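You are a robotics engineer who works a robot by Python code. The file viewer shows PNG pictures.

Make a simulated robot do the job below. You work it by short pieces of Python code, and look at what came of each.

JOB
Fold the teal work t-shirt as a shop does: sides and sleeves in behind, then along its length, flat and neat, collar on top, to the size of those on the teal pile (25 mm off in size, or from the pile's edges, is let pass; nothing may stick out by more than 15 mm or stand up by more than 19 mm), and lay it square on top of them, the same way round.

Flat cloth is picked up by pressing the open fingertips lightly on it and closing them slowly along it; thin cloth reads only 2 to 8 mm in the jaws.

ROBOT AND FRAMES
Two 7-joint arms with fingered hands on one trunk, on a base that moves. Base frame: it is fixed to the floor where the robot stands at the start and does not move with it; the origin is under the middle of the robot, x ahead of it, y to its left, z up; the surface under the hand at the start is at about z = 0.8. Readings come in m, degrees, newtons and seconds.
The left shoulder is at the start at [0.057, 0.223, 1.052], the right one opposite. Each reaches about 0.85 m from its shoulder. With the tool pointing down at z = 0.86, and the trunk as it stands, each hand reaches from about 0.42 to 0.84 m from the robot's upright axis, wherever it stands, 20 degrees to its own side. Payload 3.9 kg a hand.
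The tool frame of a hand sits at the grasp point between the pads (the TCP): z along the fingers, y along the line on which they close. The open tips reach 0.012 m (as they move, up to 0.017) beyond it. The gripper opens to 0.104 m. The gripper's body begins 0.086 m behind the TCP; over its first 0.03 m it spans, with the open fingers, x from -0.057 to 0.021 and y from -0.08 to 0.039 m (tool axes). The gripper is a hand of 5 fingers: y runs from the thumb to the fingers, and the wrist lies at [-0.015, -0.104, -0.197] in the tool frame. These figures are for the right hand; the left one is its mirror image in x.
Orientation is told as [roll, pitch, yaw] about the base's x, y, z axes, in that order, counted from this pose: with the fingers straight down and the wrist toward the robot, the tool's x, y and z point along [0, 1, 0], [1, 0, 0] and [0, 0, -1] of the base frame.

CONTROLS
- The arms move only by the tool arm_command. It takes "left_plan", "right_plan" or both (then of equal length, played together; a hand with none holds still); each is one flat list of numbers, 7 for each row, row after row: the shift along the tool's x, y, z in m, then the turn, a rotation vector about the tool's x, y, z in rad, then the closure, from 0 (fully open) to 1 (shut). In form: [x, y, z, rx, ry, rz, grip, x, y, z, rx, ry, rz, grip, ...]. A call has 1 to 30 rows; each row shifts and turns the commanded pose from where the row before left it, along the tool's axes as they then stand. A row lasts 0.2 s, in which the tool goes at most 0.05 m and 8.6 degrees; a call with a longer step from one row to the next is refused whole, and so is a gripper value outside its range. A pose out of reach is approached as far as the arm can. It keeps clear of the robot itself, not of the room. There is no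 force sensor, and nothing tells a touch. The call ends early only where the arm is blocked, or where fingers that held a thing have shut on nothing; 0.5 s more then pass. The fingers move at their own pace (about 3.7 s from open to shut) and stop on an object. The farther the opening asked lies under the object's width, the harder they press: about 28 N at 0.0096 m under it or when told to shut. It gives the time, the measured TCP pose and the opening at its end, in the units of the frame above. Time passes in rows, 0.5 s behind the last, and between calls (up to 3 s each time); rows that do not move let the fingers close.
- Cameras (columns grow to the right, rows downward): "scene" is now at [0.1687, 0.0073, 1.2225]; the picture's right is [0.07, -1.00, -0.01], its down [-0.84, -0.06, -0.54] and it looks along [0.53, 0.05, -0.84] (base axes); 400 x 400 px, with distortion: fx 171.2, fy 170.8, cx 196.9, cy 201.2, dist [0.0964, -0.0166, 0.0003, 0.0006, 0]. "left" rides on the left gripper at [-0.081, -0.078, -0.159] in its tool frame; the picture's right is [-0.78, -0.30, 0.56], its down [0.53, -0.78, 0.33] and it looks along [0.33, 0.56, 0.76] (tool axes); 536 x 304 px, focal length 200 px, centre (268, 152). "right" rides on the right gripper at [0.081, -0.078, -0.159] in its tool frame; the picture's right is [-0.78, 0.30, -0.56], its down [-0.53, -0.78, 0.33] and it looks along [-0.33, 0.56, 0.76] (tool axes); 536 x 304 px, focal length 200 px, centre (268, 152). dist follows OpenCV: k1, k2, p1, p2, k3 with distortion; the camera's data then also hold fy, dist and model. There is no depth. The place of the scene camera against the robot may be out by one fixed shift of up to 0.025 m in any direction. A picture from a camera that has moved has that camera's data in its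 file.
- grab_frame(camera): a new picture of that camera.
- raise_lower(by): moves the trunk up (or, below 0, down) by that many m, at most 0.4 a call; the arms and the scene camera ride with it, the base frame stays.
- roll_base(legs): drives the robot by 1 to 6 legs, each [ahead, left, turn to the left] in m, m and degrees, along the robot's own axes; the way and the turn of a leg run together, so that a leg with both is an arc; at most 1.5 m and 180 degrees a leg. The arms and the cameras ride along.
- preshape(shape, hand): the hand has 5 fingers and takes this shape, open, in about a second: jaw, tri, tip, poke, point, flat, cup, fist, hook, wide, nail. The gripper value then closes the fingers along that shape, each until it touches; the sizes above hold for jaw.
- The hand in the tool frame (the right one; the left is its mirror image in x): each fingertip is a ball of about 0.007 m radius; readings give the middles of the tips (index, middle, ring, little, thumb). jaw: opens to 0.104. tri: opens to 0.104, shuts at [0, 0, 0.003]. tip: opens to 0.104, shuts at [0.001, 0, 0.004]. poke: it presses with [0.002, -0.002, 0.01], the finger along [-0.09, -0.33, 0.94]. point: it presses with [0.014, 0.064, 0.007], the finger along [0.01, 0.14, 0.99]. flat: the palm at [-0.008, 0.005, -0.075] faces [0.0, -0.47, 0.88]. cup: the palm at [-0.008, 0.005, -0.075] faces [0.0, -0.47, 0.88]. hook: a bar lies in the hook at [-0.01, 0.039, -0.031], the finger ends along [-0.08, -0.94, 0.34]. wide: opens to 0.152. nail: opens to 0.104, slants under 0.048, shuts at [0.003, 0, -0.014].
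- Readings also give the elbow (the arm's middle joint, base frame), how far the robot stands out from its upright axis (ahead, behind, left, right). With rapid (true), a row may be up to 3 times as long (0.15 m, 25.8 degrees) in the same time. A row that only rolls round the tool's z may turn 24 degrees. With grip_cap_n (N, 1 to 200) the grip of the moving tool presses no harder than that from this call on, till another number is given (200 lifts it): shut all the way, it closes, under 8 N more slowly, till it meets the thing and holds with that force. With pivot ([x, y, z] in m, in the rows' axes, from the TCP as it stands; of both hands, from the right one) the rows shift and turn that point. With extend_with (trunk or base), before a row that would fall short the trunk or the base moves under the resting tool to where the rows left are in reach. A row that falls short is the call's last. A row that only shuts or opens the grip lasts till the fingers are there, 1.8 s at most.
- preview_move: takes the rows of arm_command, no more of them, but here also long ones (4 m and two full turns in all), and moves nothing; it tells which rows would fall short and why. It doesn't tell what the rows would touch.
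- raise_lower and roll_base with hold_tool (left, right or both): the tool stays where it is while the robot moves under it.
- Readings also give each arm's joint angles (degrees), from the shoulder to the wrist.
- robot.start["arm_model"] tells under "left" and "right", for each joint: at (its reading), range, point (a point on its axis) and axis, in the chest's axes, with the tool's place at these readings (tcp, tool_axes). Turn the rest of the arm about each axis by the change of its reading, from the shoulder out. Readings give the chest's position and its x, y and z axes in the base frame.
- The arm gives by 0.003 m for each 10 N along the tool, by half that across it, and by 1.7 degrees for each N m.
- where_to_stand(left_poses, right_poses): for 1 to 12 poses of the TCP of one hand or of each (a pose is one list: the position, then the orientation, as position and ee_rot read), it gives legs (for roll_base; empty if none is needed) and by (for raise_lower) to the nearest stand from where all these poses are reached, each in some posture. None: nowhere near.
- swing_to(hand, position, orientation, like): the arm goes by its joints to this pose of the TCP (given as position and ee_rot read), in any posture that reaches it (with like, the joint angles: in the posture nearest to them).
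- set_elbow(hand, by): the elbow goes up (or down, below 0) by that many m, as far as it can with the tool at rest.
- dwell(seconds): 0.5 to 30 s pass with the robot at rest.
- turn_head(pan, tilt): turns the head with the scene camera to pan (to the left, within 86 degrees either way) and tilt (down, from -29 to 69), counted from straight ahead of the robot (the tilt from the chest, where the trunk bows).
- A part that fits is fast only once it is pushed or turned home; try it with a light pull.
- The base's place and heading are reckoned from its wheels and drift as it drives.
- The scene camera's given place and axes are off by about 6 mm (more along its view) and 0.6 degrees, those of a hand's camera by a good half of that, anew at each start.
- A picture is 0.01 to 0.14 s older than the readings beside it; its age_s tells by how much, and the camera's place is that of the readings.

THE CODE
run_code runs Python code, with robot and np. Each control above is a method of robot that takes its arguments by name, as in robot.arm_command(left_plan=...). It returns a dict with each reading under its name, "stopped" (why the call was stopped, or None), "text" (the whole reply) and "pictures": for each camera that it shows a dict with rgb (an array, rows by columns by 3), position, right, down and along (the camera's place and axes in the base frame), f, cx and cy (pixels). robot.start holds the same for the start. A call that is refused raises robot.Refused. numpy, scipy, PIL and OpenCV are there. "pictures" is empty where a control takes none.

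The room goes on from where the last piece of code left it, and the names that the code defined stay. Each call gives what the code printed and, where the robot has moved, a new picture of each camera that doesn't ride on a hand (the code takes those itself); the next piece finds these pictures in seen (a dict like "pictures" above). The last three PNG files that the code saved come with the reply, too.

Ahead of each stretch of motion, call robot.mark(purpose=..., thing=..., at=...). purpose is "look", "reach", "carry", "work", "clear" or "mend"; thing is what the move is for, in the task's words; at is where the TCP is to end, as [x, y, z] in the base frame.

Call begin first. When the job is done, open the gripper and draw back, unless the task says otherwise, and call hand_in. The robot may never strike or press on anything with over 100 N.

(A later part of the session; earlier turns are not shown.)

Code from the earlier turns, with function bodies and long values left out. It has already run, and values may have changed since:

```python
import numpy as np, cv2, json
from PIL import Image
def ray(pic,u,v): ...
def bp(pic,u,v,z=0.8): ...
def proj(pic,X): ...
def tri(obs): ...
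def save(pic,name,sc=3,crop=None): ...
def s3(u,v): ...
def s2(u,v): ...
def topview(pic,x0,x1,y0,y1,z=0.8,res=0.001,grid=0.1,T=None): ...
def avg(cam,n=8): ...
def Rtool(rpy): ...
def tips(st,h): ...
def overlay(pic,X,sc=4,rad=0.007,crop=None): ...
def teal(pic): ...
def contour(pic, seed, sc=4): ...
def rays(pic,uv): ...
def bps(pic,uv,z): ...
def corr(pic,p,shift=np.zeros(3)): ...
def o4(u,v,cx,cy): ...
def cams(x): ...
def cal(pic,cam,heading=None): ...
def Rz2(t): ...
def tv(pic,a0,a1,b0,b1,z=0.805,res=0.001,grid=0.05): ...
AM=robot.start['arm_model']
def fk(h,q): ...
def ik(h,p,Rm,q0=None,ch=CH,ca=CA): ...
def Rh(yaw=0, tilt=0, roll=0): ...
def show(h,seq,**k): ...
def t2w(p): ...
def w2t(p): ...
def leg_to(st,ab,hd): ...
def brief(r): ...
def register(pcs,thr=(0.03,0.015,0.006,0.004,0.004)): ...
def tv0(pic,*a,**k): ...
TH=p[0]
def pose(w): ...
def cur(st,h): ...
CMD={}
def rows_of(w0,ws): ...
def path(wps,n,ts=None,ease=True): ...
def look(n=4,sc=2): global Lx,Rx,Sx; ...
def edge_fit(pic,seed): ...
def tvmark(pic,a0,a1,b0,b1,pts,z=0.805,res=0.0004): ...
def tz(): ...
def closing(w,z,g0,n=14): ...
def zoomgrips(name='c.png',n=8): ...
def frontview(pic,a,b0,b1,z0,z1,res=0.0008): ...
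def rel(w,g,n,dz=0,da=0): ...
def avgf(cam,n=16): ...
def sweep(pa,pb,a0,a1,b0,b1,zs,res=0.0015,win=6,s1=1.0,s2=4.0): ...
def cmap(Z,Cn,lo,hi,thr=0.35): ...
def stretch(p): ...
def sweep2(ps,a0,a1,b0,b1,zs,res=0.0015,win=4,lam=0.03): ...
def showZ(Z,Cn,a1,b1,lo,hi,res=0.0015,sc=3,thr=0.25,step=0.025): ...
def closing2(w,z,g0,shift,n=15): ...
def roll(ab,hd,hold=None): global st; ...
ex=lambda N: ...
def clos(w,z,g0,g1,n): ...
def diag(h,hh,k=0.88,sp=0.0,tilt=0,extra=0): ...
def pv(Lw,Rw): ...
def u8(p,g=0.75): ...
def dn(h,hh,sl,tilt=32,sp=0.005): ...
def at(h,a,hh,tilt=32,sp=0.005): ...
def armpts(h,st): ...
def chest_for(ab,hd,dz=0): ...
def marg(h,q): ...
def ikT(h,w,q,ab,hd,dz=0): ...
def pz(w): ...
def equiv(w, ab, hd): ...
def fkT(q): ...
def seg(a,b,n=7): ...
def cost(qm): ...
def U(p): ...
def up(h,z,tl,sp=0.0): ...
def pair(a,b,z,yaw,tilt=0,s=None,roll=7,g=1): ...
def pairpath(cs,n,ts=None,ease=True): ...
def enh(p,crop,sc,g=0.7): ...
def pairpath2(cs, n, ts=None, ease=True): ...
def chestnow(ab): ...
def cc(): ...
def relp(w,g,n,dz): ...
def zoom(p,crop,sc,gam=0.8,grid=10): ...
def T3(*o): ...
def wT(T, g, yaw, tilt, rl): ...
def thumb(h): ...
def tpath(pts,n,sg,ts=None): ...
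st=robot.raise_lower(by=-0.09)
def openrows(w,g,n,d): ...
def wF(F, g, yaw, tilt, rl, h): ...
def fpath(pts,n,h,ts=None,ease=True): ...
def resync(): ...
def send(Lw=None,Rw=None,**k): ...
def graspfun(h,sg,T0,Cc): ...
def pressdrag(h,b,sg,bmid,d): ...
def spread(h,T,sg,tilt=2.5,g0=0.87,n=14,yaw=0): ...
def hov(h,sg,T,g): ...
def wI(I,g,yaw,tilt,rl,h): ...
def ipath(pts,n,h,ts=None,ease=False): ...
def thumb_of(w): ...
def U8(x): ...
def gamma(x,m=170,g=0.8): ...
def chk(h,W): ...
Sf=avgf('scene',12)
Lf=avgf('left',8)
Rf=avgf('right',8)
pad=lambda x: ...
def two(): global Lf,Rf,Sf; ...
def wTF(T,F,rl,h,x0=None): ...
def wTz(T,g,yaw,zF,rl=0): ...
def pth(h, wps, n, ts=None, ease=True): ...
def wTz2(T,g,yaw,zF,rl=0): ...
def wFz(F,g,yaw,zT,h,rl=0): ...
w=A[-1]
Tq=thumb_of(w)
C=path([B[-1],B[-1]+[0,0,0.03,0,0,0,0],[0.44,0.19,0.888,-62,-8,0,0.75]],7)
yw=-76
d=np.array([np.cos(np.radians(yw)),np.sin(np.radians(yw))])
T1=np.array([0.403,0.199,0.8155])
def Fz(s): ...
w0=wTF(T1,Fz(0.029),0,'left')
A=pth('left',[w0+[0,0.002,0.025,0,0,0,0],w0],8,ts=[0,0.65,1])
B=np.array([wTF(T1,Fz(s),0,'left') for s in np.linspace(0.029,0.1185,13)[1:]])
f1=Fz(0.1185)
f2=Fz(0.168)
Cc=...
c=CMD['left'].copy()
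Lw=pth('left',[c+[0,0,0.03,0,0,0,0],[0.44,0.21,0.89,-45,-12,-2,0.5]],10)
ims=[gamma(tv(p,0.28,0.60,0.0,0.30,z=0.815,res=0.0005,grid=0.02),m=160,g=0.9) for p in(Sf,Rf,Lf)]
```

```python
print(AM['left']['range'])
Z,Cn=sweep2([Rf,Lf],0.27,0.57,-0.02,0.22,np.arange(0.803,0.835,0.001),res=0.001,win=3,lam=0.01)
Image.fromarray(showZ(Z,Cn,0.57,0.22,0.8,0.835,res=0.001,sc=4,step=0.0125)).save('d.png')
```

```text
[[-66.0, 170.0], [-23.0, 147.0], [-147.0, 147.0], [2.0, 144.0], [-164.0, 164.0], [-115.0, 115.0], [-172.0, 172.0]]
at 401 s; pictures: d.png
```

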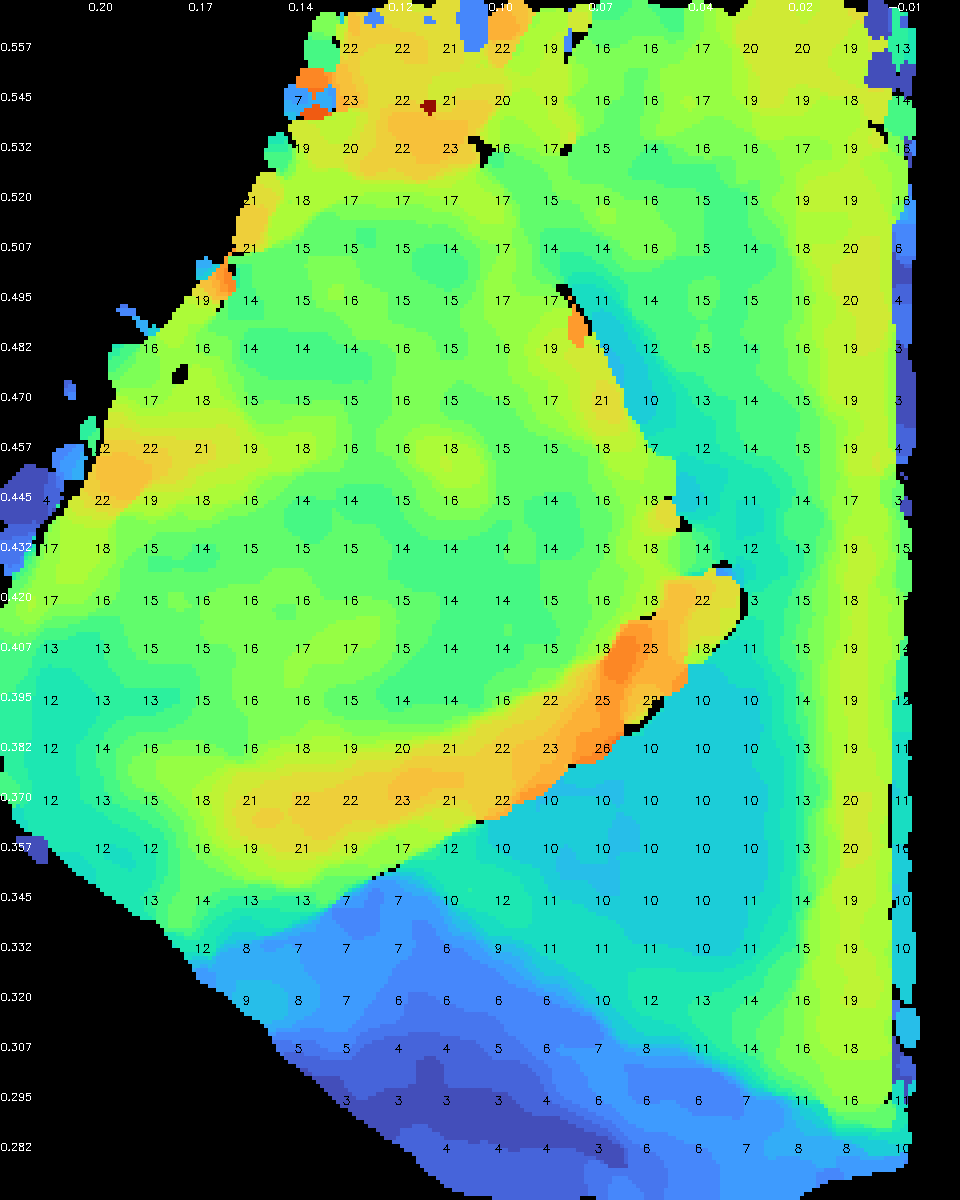

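```python
def both(Lwps,Rwps,n,ts=None,ease=True):
    while True:
        L_=path([CMD['left']]+list(Lwps),n,ts,ease); R_=path([CMD['right']]+list(Rwps),n,ts,ease)
        if max(chk('left',L_)[0],chk('right',R_)[0])<0.047 and max(chk('left',L_)[1],chk('right',R_)[1])<8.3: return L_,R_
        n+=1
tl=-9
fL=lambda a,z:wF([a,0.241,z],0.6,-8,tl,-5,'left'); fR=lambda a,z:wF([a,0.015,z],0.6,8,tl,5,'right')
a0,a1=0.340,0.281
LA,RA=both([fL(a0+0.006,0.85),fL(a0,0.8105)],[fR(a0+0.006,0.85),fR(a0,0.8105)],11,ts=[0,0.7,1])
LB=path([fL(a0,0.8105),fL(a1,0.8105)],8); RB=path([fR(a0,0.8105),fR(a1,0.8105)],8)
upL=[0.33,0.255,0.875,-12,-22,-5,0.6]; upR=[0.33,0.0,0.875,12,-22,5,0.6]
LC=path([LB[-1],fL(a1+0.002,0.84),upL],7); RC=path([RB[-1],fR(a1+0.002,0.84),upR],7)
Lw=np.vstack([LA,LB,LC]); Rw=np.vstack([RA,RB,RC]); print(len(Lw),chk('left',Lw),chk('right',Rw),pv(Lw,Rw))
```

```text
26 (np.float64(0.0239), np.float64(7.38)) (np.float64(0.0223), np.float64(3.97)) right hand would fall short: row 18, 19 (row 18: joint 4 at its end (1 is at the shoulder); short by 0.004 m and 0.0 degrees; another posture of the arm reaches the last pose; with extend_with the robot looks for a place from which the rows are in reach)
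at 401 s; pictures: scene
```

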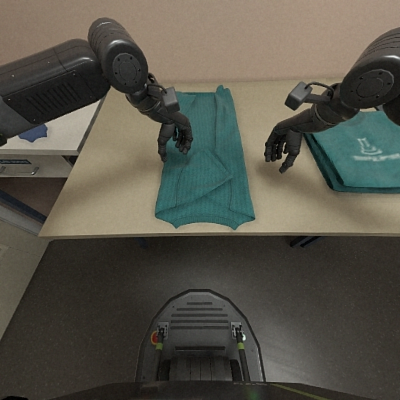

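```python
tl=-16
fL=lambda a,z:wF([a,0.241,z],0.65,-12,tl,-4,'left'); fR=lambda a,z:wF([a,0.015,z],0.65,12,tl,4,'right')
LA,RA=both([fL(a0+0.006,0.85),fL(a0,0.8105)],[fR(a0+0.006,0.85),fR(a0,0.8105)],11,ts=[0,0.7,1])
LB=path([fL(a0,0.8105),fL(a1,0.8105)],8); RB=path([fR(a0,0.8105),fR(a1,0.8105)],8)
upL=[0.35,0.255,0.875,-10,-24,-5,0.65]; upR=[0.35,0.0,0.875,10,-24,5,0.65]
LC=path([LB[-1],fL(a1+0.002,0.84),upL],7); RC=path([RB[-1],fR(a1+0.002,0.84),upR],7)
Lw=np.vstack([LA,LB,LC]); Rw=np.vstack([RA,RB,RC]); r=pv(Lw,Rw); print(len(Lw),chk('left',Lw),chk('right',Rw),r)
if r.startswith('every'):
    robot.mark(purpose='work',thing='teal t-shirt, drawn to the table edge by its shoulders',at=t2w(RB[-1][:3]).tolist())
    send(Lw,Rw); look(); two()
    Z,Cn=sweep2([Rf,Lf],0.18,0.54,-0.03,0.29,np.arange(0.795,0.835,0.001),res=0.001,win=3,lam=0.01)
    Image.fromarray(showZ(Z,Cn,0.54,0.29,0.8,0.835,res=0.001,sc=4,step=0.0125)).save('d.png')
```

```text
26 (np.float64(0.0252), np.float64(6.59)) (np.float64(0.0253), np.float64(2.38)) every row is in reach
t 406.9 stopped None base [-0.0473, 0.1534, -15.8] chest [-0.0277, 0.1475, 1.0596]
  left [0.3502 0.2563 0.8747] [-5.0, 24.0, np.float64(-10.2)] gap 0.0374 q [99.7, 42.3, -82.3, 112.8, 84.0, -87.0, 62.1]
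  right [ 0.3495 -0.001   0.8746] [4.9, 24.1, np.float64(10.1)] gap 0.0367 q [89.2, 44.2, -69.2, 114.4, 79.6, -95.1, 60.1]
at 407 s; pictures: scene, a.png, b.png, d.png
```

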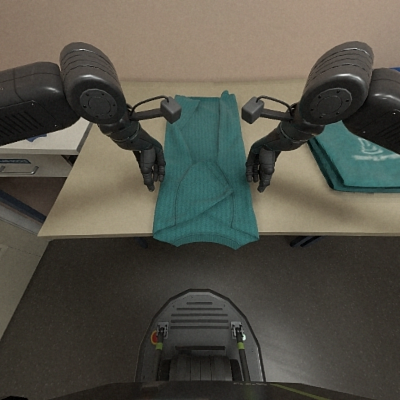

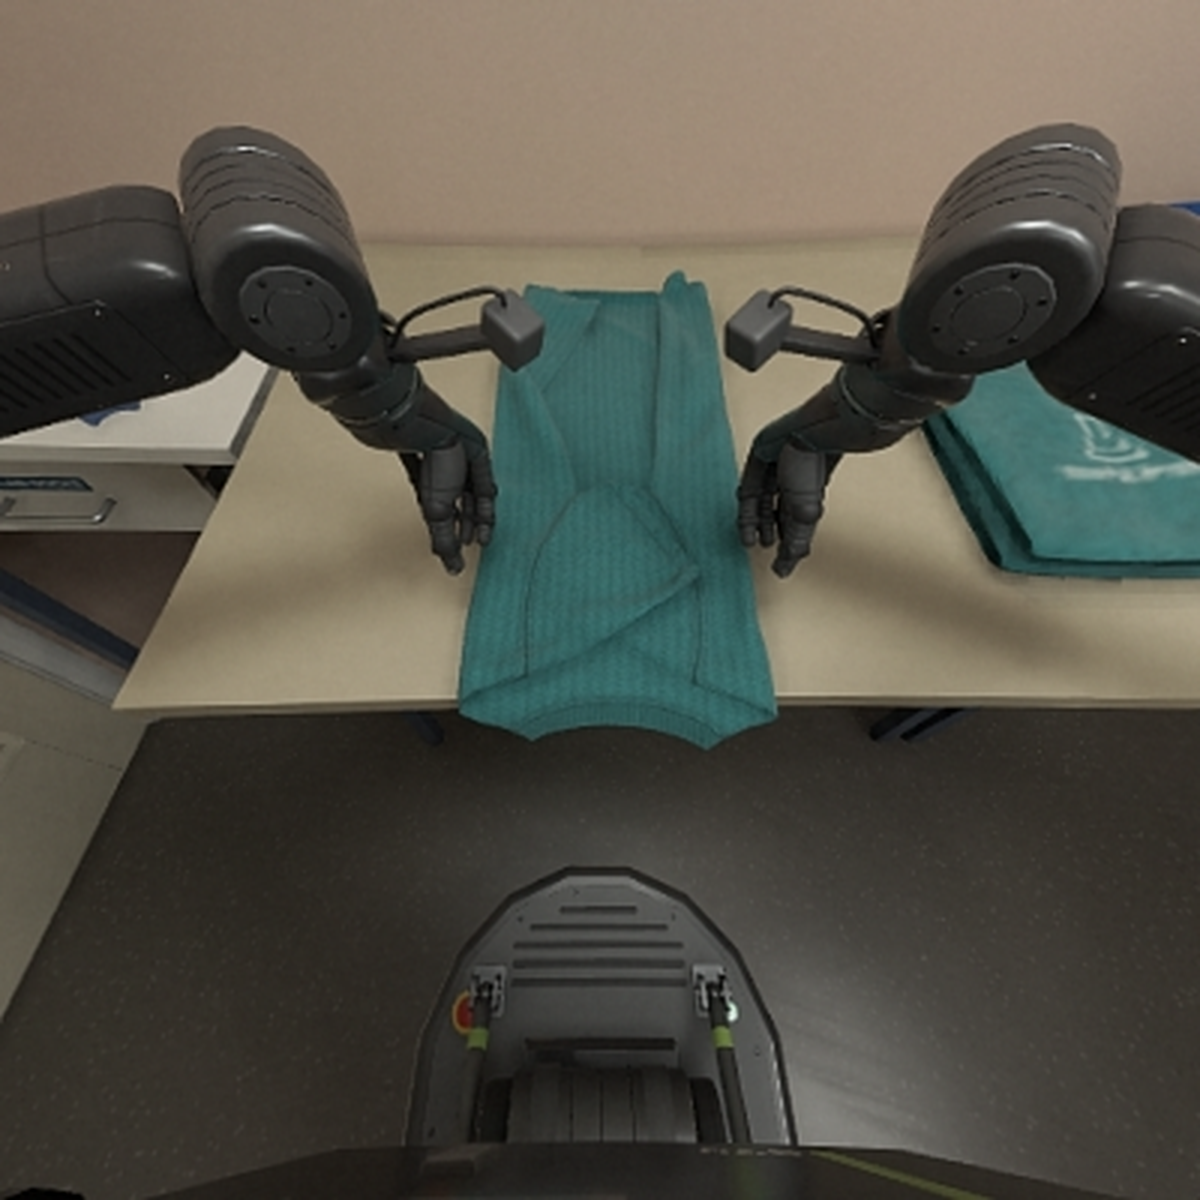

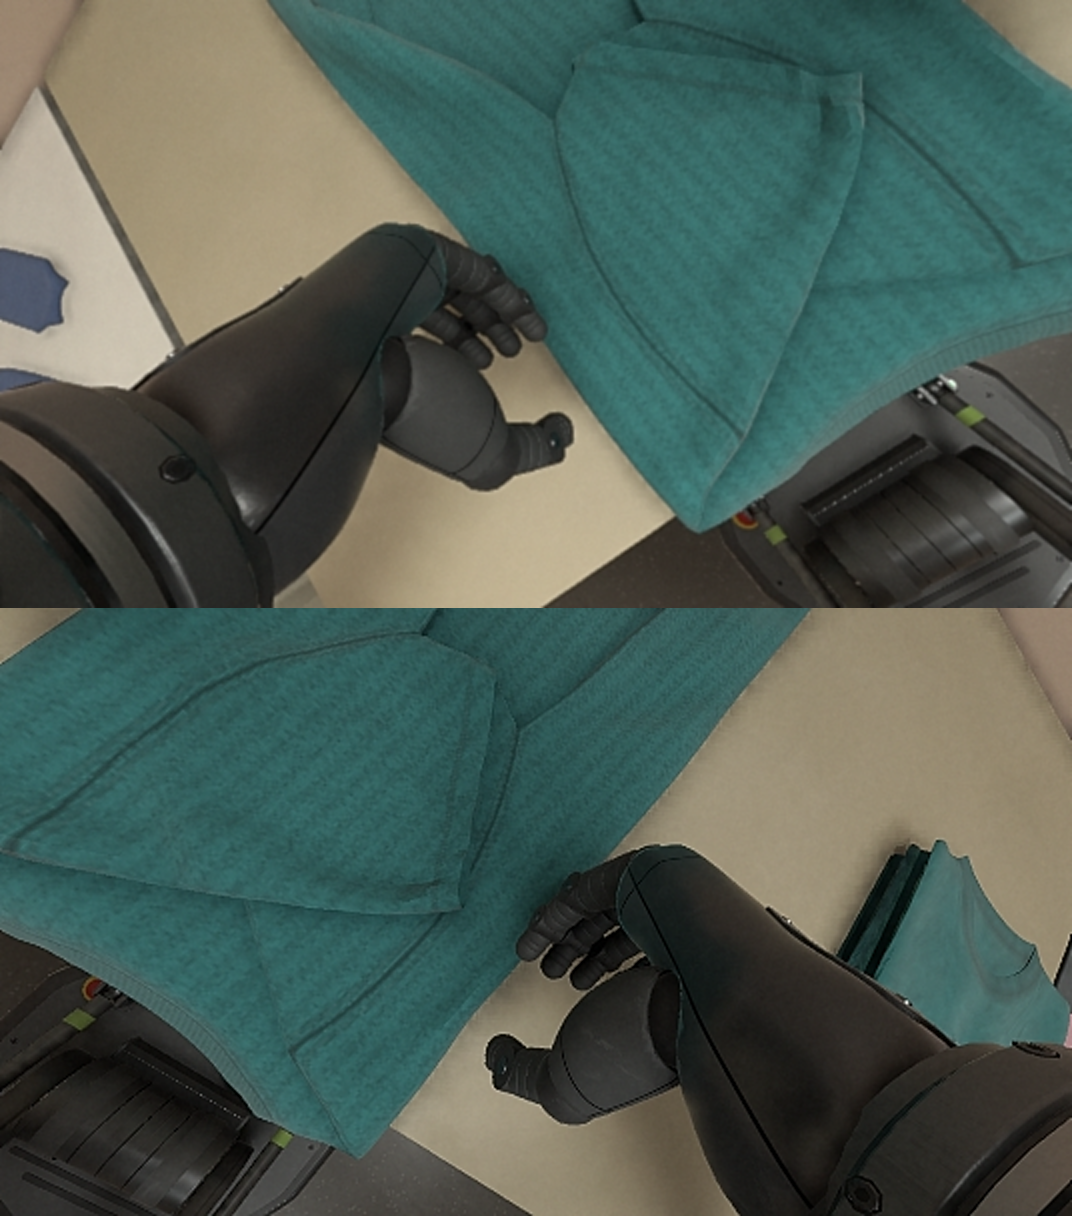

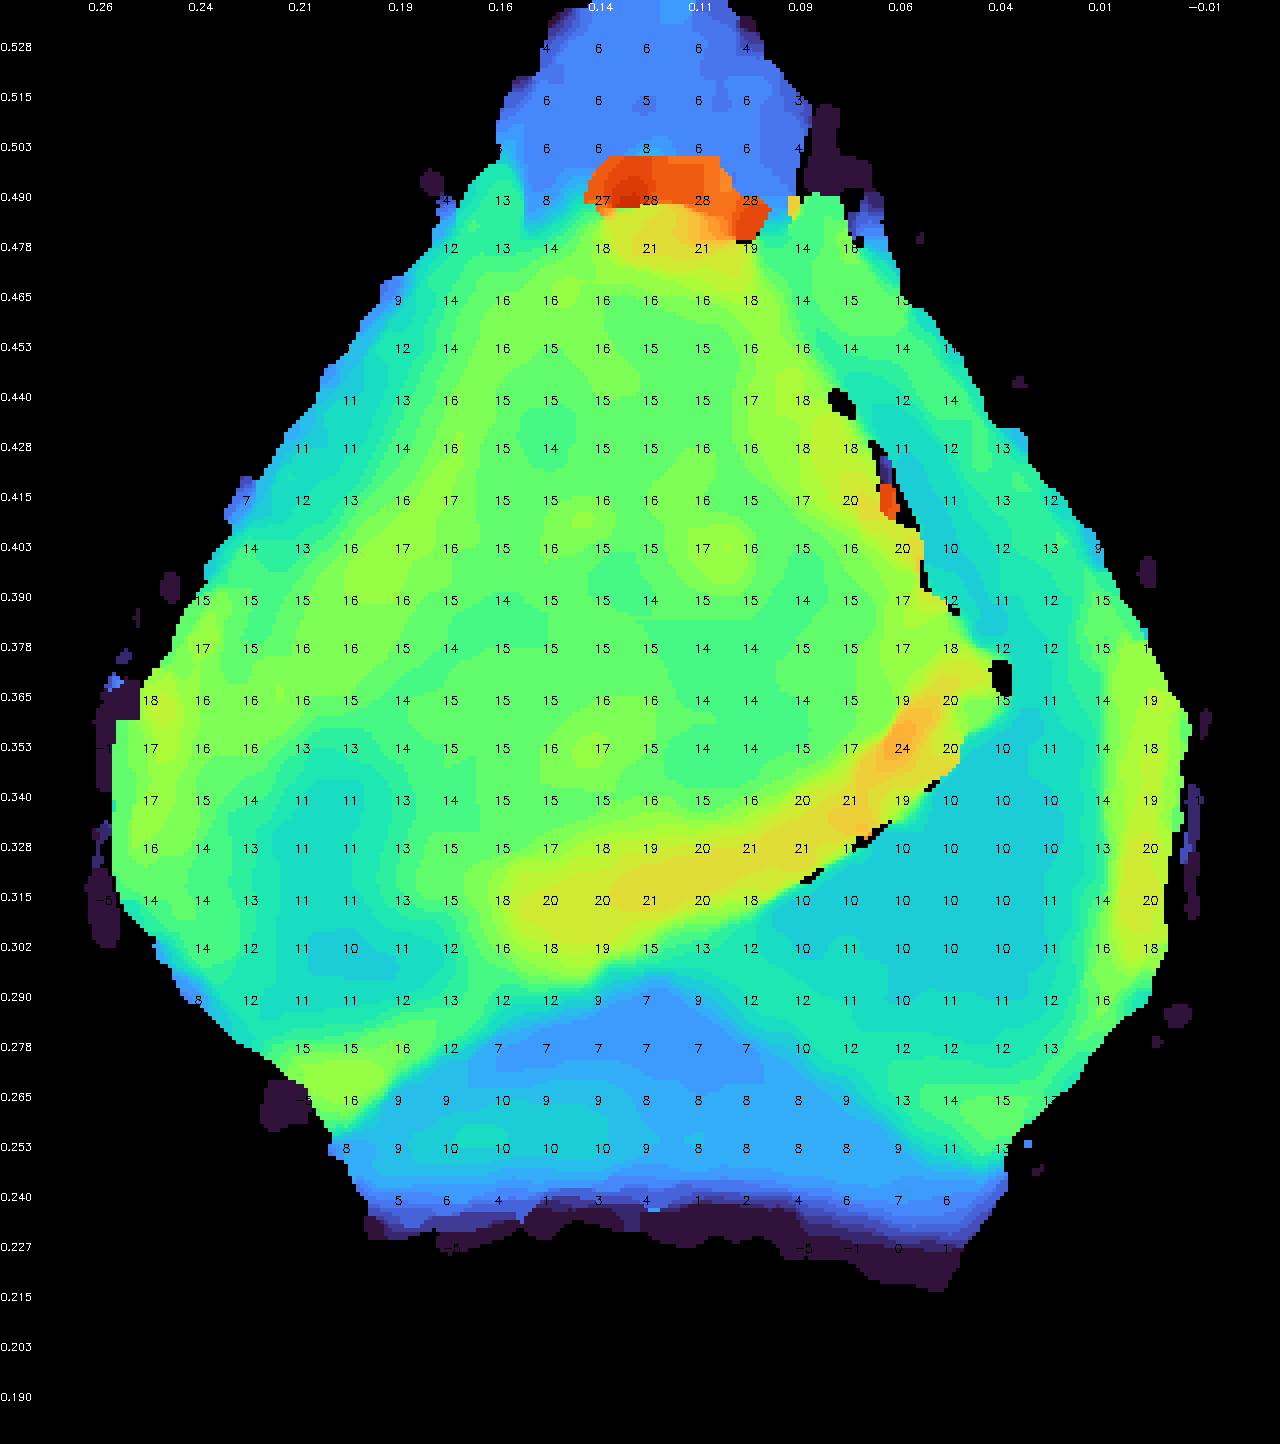

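```python
Sf=avgf('scene',24)
Image.fromarray(gamma(tv(Sf,0.18,0.95,-0.08,0.32,z=0.81,res=0.0006),m=150,g=1.0)).save('c.png')
Image.fromarray(zoom(Sf,(155,80,255,175),12,gam=1.1)).save('d.png')
```

```text
at 407 s; pictures: c.png, d.png
```

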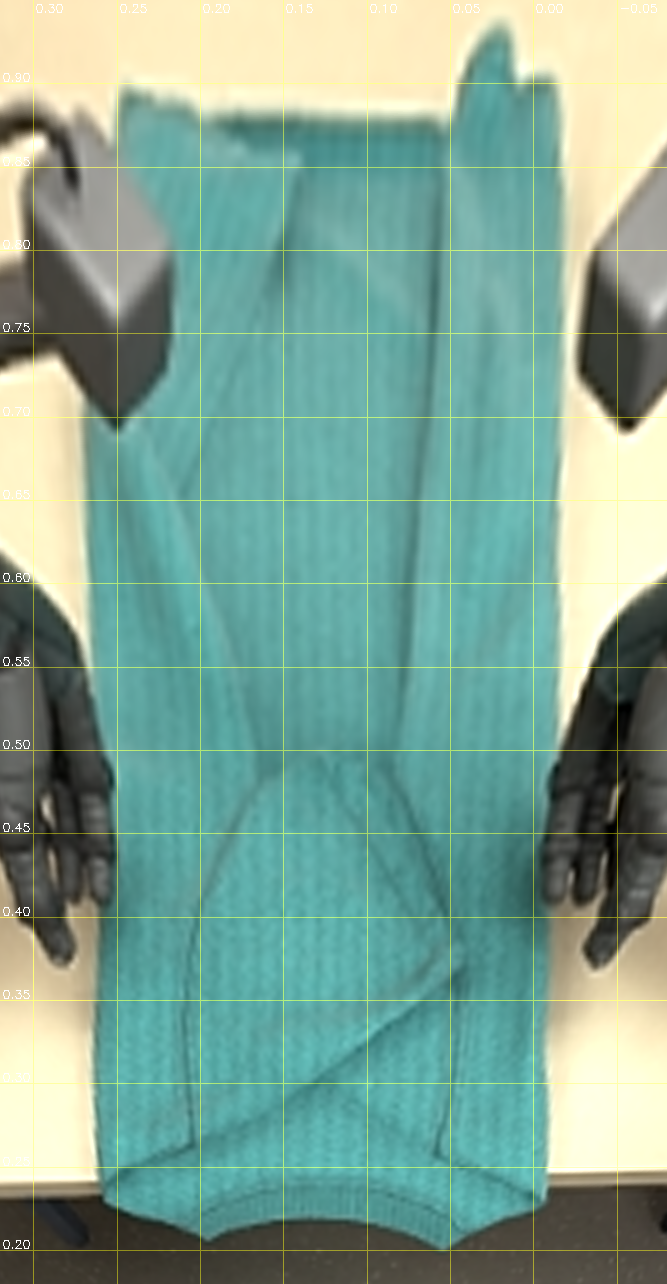

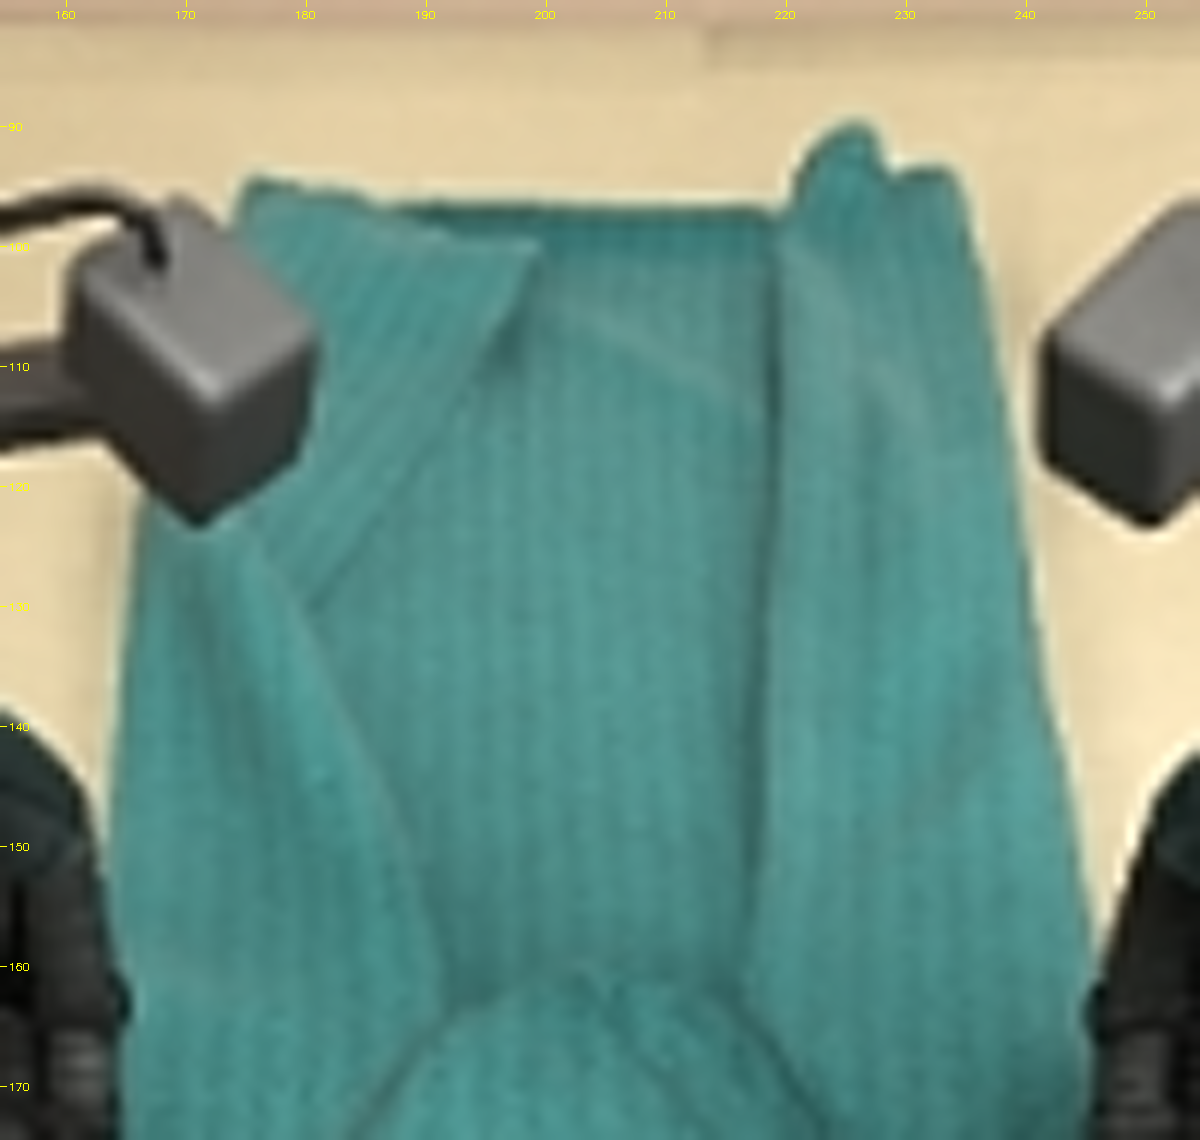

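```python
print(w2t(np.r_[st['robot x, y, heading'][:2],0]),st['robot x, y, heading'][2]-TH)
robot.mark(purpose='reach',thing='hem of the teal t-shirt',at=t2w([0.80,0.02,0.86]).tolist())
roll([0.075,0.122],0)
print(w2t(np.r_[st['robot x, y, heading'][:2],0]),st['robot x, y, heading'][2]-TH,CMD)
Lw,Rw=both([[0.69,0.245,0.895,-8,-20,-4,0.65]],[[0.69,-0.005,0.895,8,-20,4,0.65]],7)
r=pv(Lw,Rw); print(r)
if r.startswith('every'): send(Lw,Rw)
look(); two()
Z,Cn=sweep2([Rf,Lf],0.54,0.92,-0.04,0.30,np.arange(0.798,0.85,0.001),res=0.001,win=3,lam=0.01)
Image.fromarray(showZ(Z,Cn,0.92,0.30,0.8,0.84,res=0.001,sc=4,step=0.0125)).save('d.png')
```

```text
[-0.09184182  0.13453994  0.        ] 0.6640347638621726
t 409.1 stopped None base [0.1119, 0.0902, -16.7] chest [0.1313, 0.0858, 1.0596]
  left [0.5212 0.2373 0.8748] [-5.0, 24.0, np.float64(-10.9)] gap 0.0374 q [99.7, 42.3, -82.3, 112.9, 84.0, -87.0, 62.2]
  right [ 0.5181 -0.0193  0.8747] [4.9, 24.0, np.float64(9.4)] gap 0.0367 q [89.2, 44.1, -69.2, 114.4, 79.6, -95.2, 60.1]
[0.07874236 0.11905069 0.        ] -0.23596523613782594 {'left': array([  0.52117253,   0.23728938,   0.8748    , -10.93596524,
       -24.        ,  -5.        ,   0.65      ]), 'right': array([ 5.18069363e-01, -1.93112806e-02,  8.74700000e-01,  9.36403476e+00,
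       -2.40000000e+01,  4.90000000e+00,  6.50000000e-01])}
every row is in reach
t 411.1 stopped None base [0.1118, 0.0903, -16.7] chest [0.1329, 0.0854, 1.0591]
  left [0.6911 0.2455 0.8945] [-3.8, 20.0, np.float64(-7.8)] gap 0.0374 q [101.8, 27.4, -82.1, 72.6, 81.3, -83.6, 39.2]
  right [ 0.6901 -0.0045  0.8944] [3.8, 20.2, np.float64(8.0)] gap 0.0367 q [95.8, 25.8, -71.4, 72.4, 73.8, -89.6, 37.7]
at 411 s; pictures: scene, a.png, b.png, d.png
```

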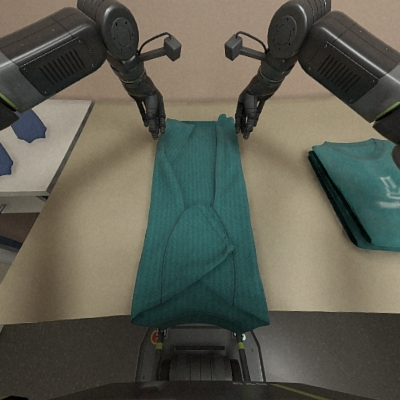

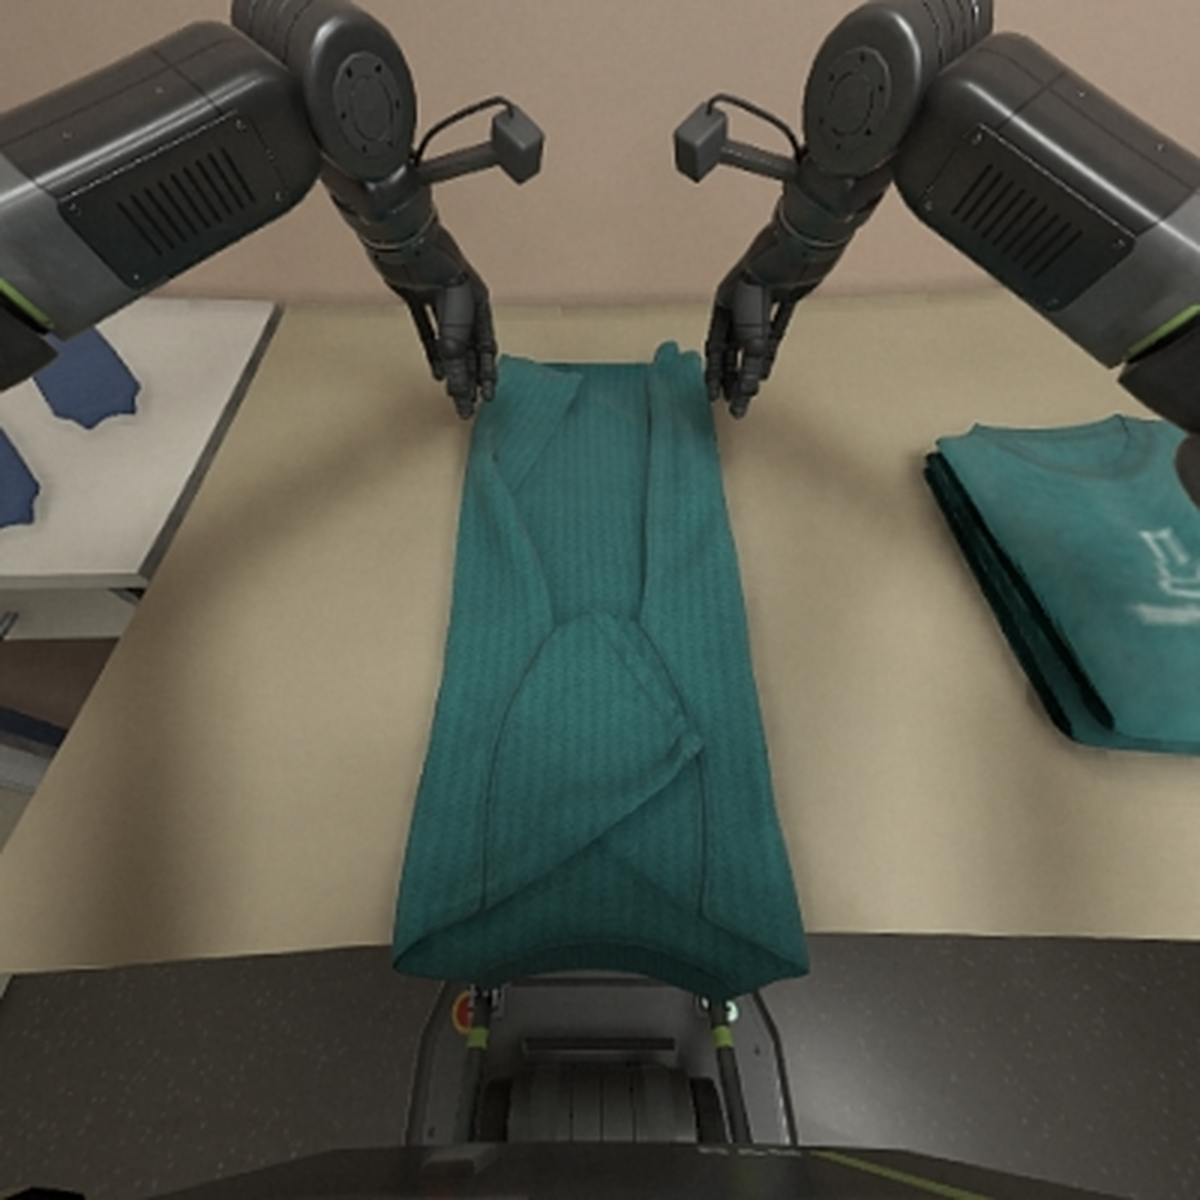

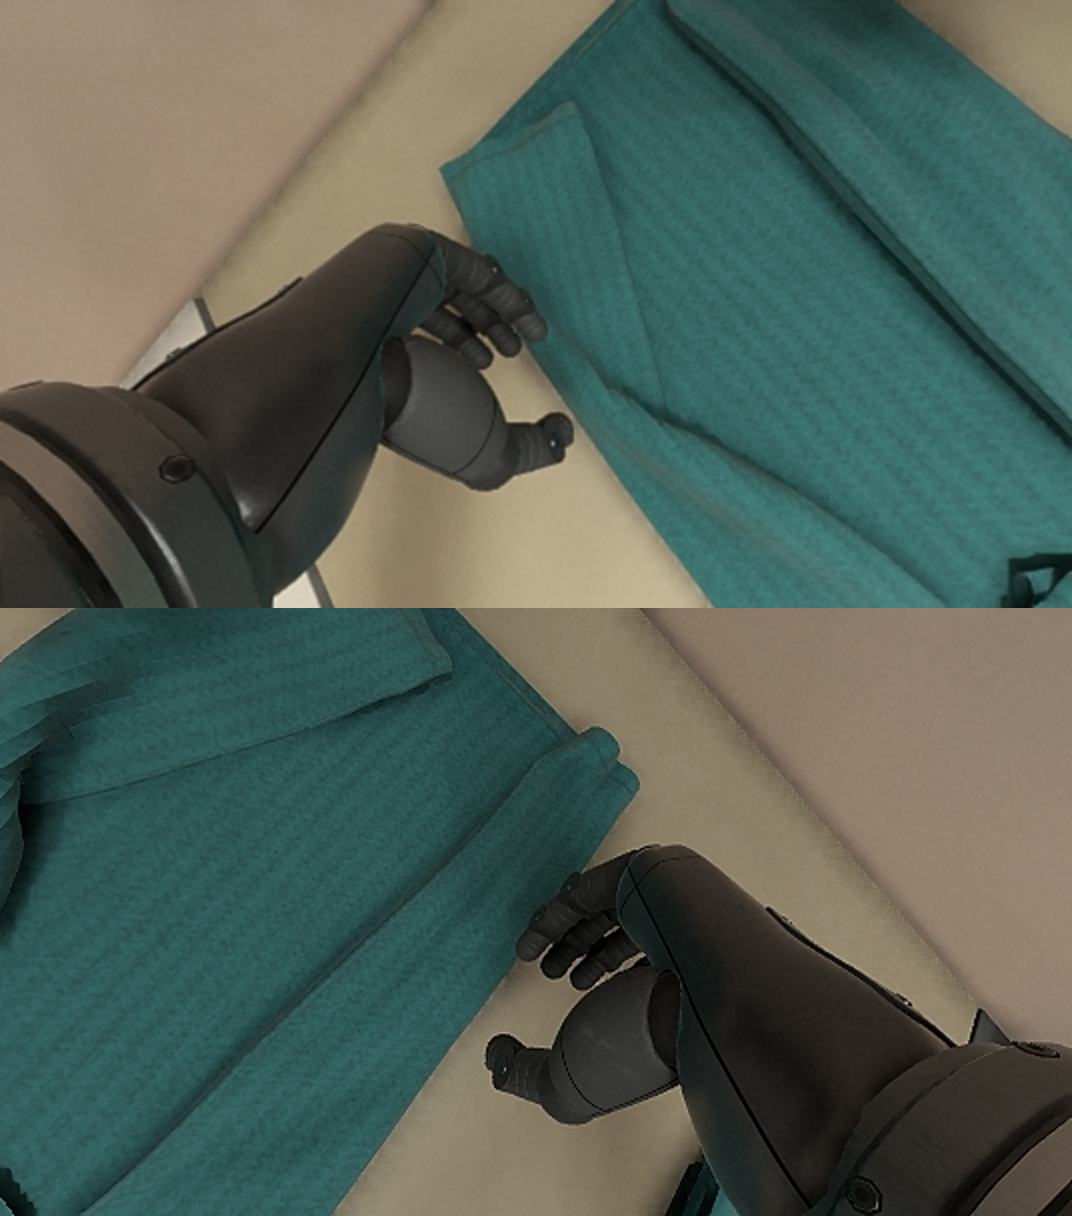

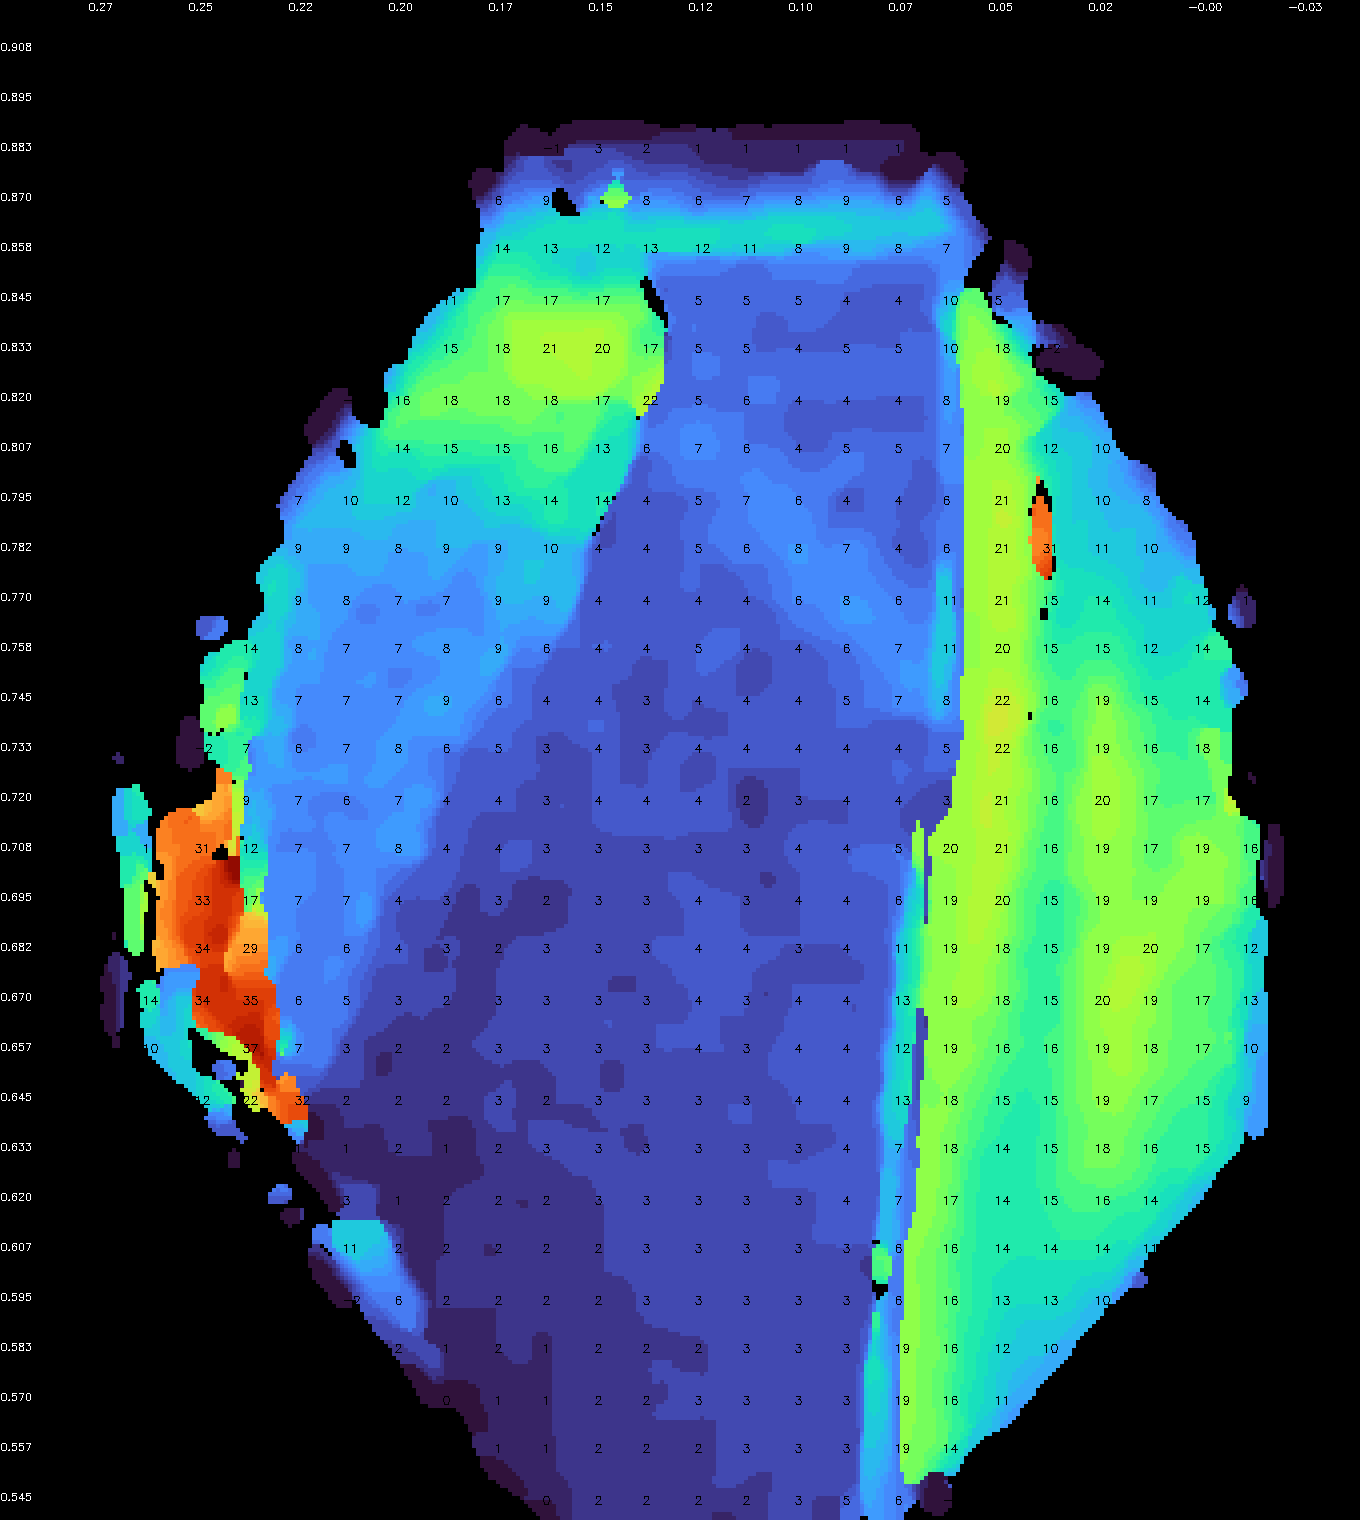

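```python
def selpinch(T,yw,rl,g0,zF,h,n=10):
    f=lambda g:wTz2(T,g,yw,zF,rl)
    B=np.array([f(g) for g in np.linspace(g0,1,n+1)[1:]]); return f(g0),np.vstack([B,B[-1:],B[-1:],B[-1:]])
for yw,rl in((-75,8),(-65,8),(-55,6),(-45,5)):
    T=np.array([0.805,0.177,0.8135])
    w0,B=selpinch(T,yw,rl,0.52,0.8125,'left')
    A=pth('left',[w0+[-0.004,0.003,0.035,0,0,0,0],w0],10,ts=[0,0.72,1])
    C=path([B[-1],B[-1]+[0.01,0,0.014,0,0,2,0],B[-1]+[0.04,-0.008,0.012,0,0,8,0]],6)
    print(yw,rl,len(A),pv(np.vstack([A[::2],w0[None],B[-1:],C]),None)[:260])
Image.fromarray(np.hstack([zoom(Lf,(200,20,360,150),6,gam=0.9),zoom(Rf,(150,0,330,130),6,gam=0.8)])).save('c.png')
```

```text
-75 8 19 left hand would fall short: row 7, 8, 9, 10, 11, 12, 13, 14, 15, 16, 17, 18 (row 7: the arm is stretched; short by 0.014 m and 2.0 degrees; the last pose is in reach with the trunk moved by -0.05 m; with extend_with the robot looks for a place from which the r
-65 8 17 left hand would fall short: row 8, 9, 10, 16, 17 (row 8: the arm is stretched; short by 0.014 m and 0.0 degrees; the last pose is in reach with the trunk moved by -0.15 m; with extend_with the robot looks for a place from which the rows are in reach)
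-55 6 14 every row is in reach
-45 5 12 every row is in reach
at 411 s; pictures: scene
```

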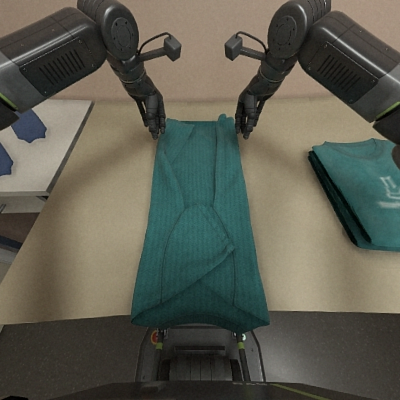

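```python
def selpinchF(F,yw,rl,g0,zT,h,n=10):
    f=lambda g:wFz(F,g,yw,zT,h,rl)
    B=np.array([f(g) for g in np.linspace(g0,1,n+1)[1:]]); return f(g0),np.vstack([B,B[-1:],B[-1:],B[-1:]])
for yw,rl in((62,-3),(55,-3),(48,-2),(42,0)):
    F=np.array([0.828,0.174,0.8155])
    w0,B=selpinchF(F,yw,rl,0.48,0.8125,'right')
    A=pth('right',[w0+[-0.004,-0.003,0.035,0,0,0,0],w0],10,ts=[0,0.75,1])
    C=path([B[-1],B[-1]+[0.01,0,0.014,0,4,-2,0],B[-1]+[0.04,-0.008,0.012,-4,18,-4,0]],6)
    print(yw,rl,len(A),pv(None,np.vstack([A[1::2],w0[None],B[-1:],C]))[:260])
Image.fromarray(np.hstack([zoom(Lf,(200,20,360,150),6,gam=0.9),zoom(Rf,(150,0,330,130),6,gam=0.8)])).save('e.png')
```

```text
62 -3 16 right hand would fall short: row 6, 7, 8, 9, 10, 11, 12, 13, 14, 15, 16 (row 6: joint 4 at its end (1 is at the shoulder); short by 0.008 m and 0.0 degrees; the last pose is in reach with the trunk moved by -0.1 m; with extend_with the robot looks for a place 
55 -3 14 right hand would fall short: row 9, 10 (row 9: joint 4 at its end (1 is at the shoulder); short by 0.01 m and 2.0 degrees; another posture of the arm reaches the last pose; with extend_with the robot looks for a place from which the rows are in reach)
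48 -2 12 every row is in reach
42 0 11 every row is in reach
at 411 s; pictures: scene
```

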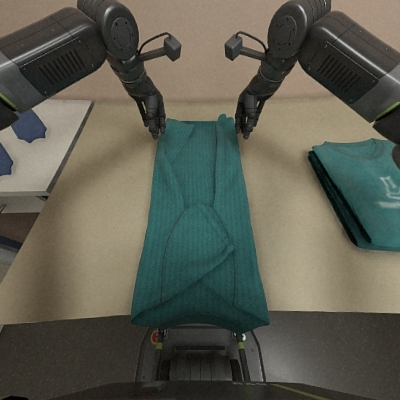

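```python
Image.fromarray(np.hstack([zoom(Lf,(210,0,390,130),5,gam=0.9),zoom(Rf,(150,0,330,130),5,gam=0.8)])).save('e.png')
ims=[gamma(tv(p,0.72,0.93,-0.04,0.28,z=0.815,res=0.0005,grid=0.02),m=150,g=0.9) for p in(Sf,Rf,Lf)]
Image.fromarray(np.hstack(ims)).save('c.png')
```

```text
at 411 s; pictures: e.png, c.png
```

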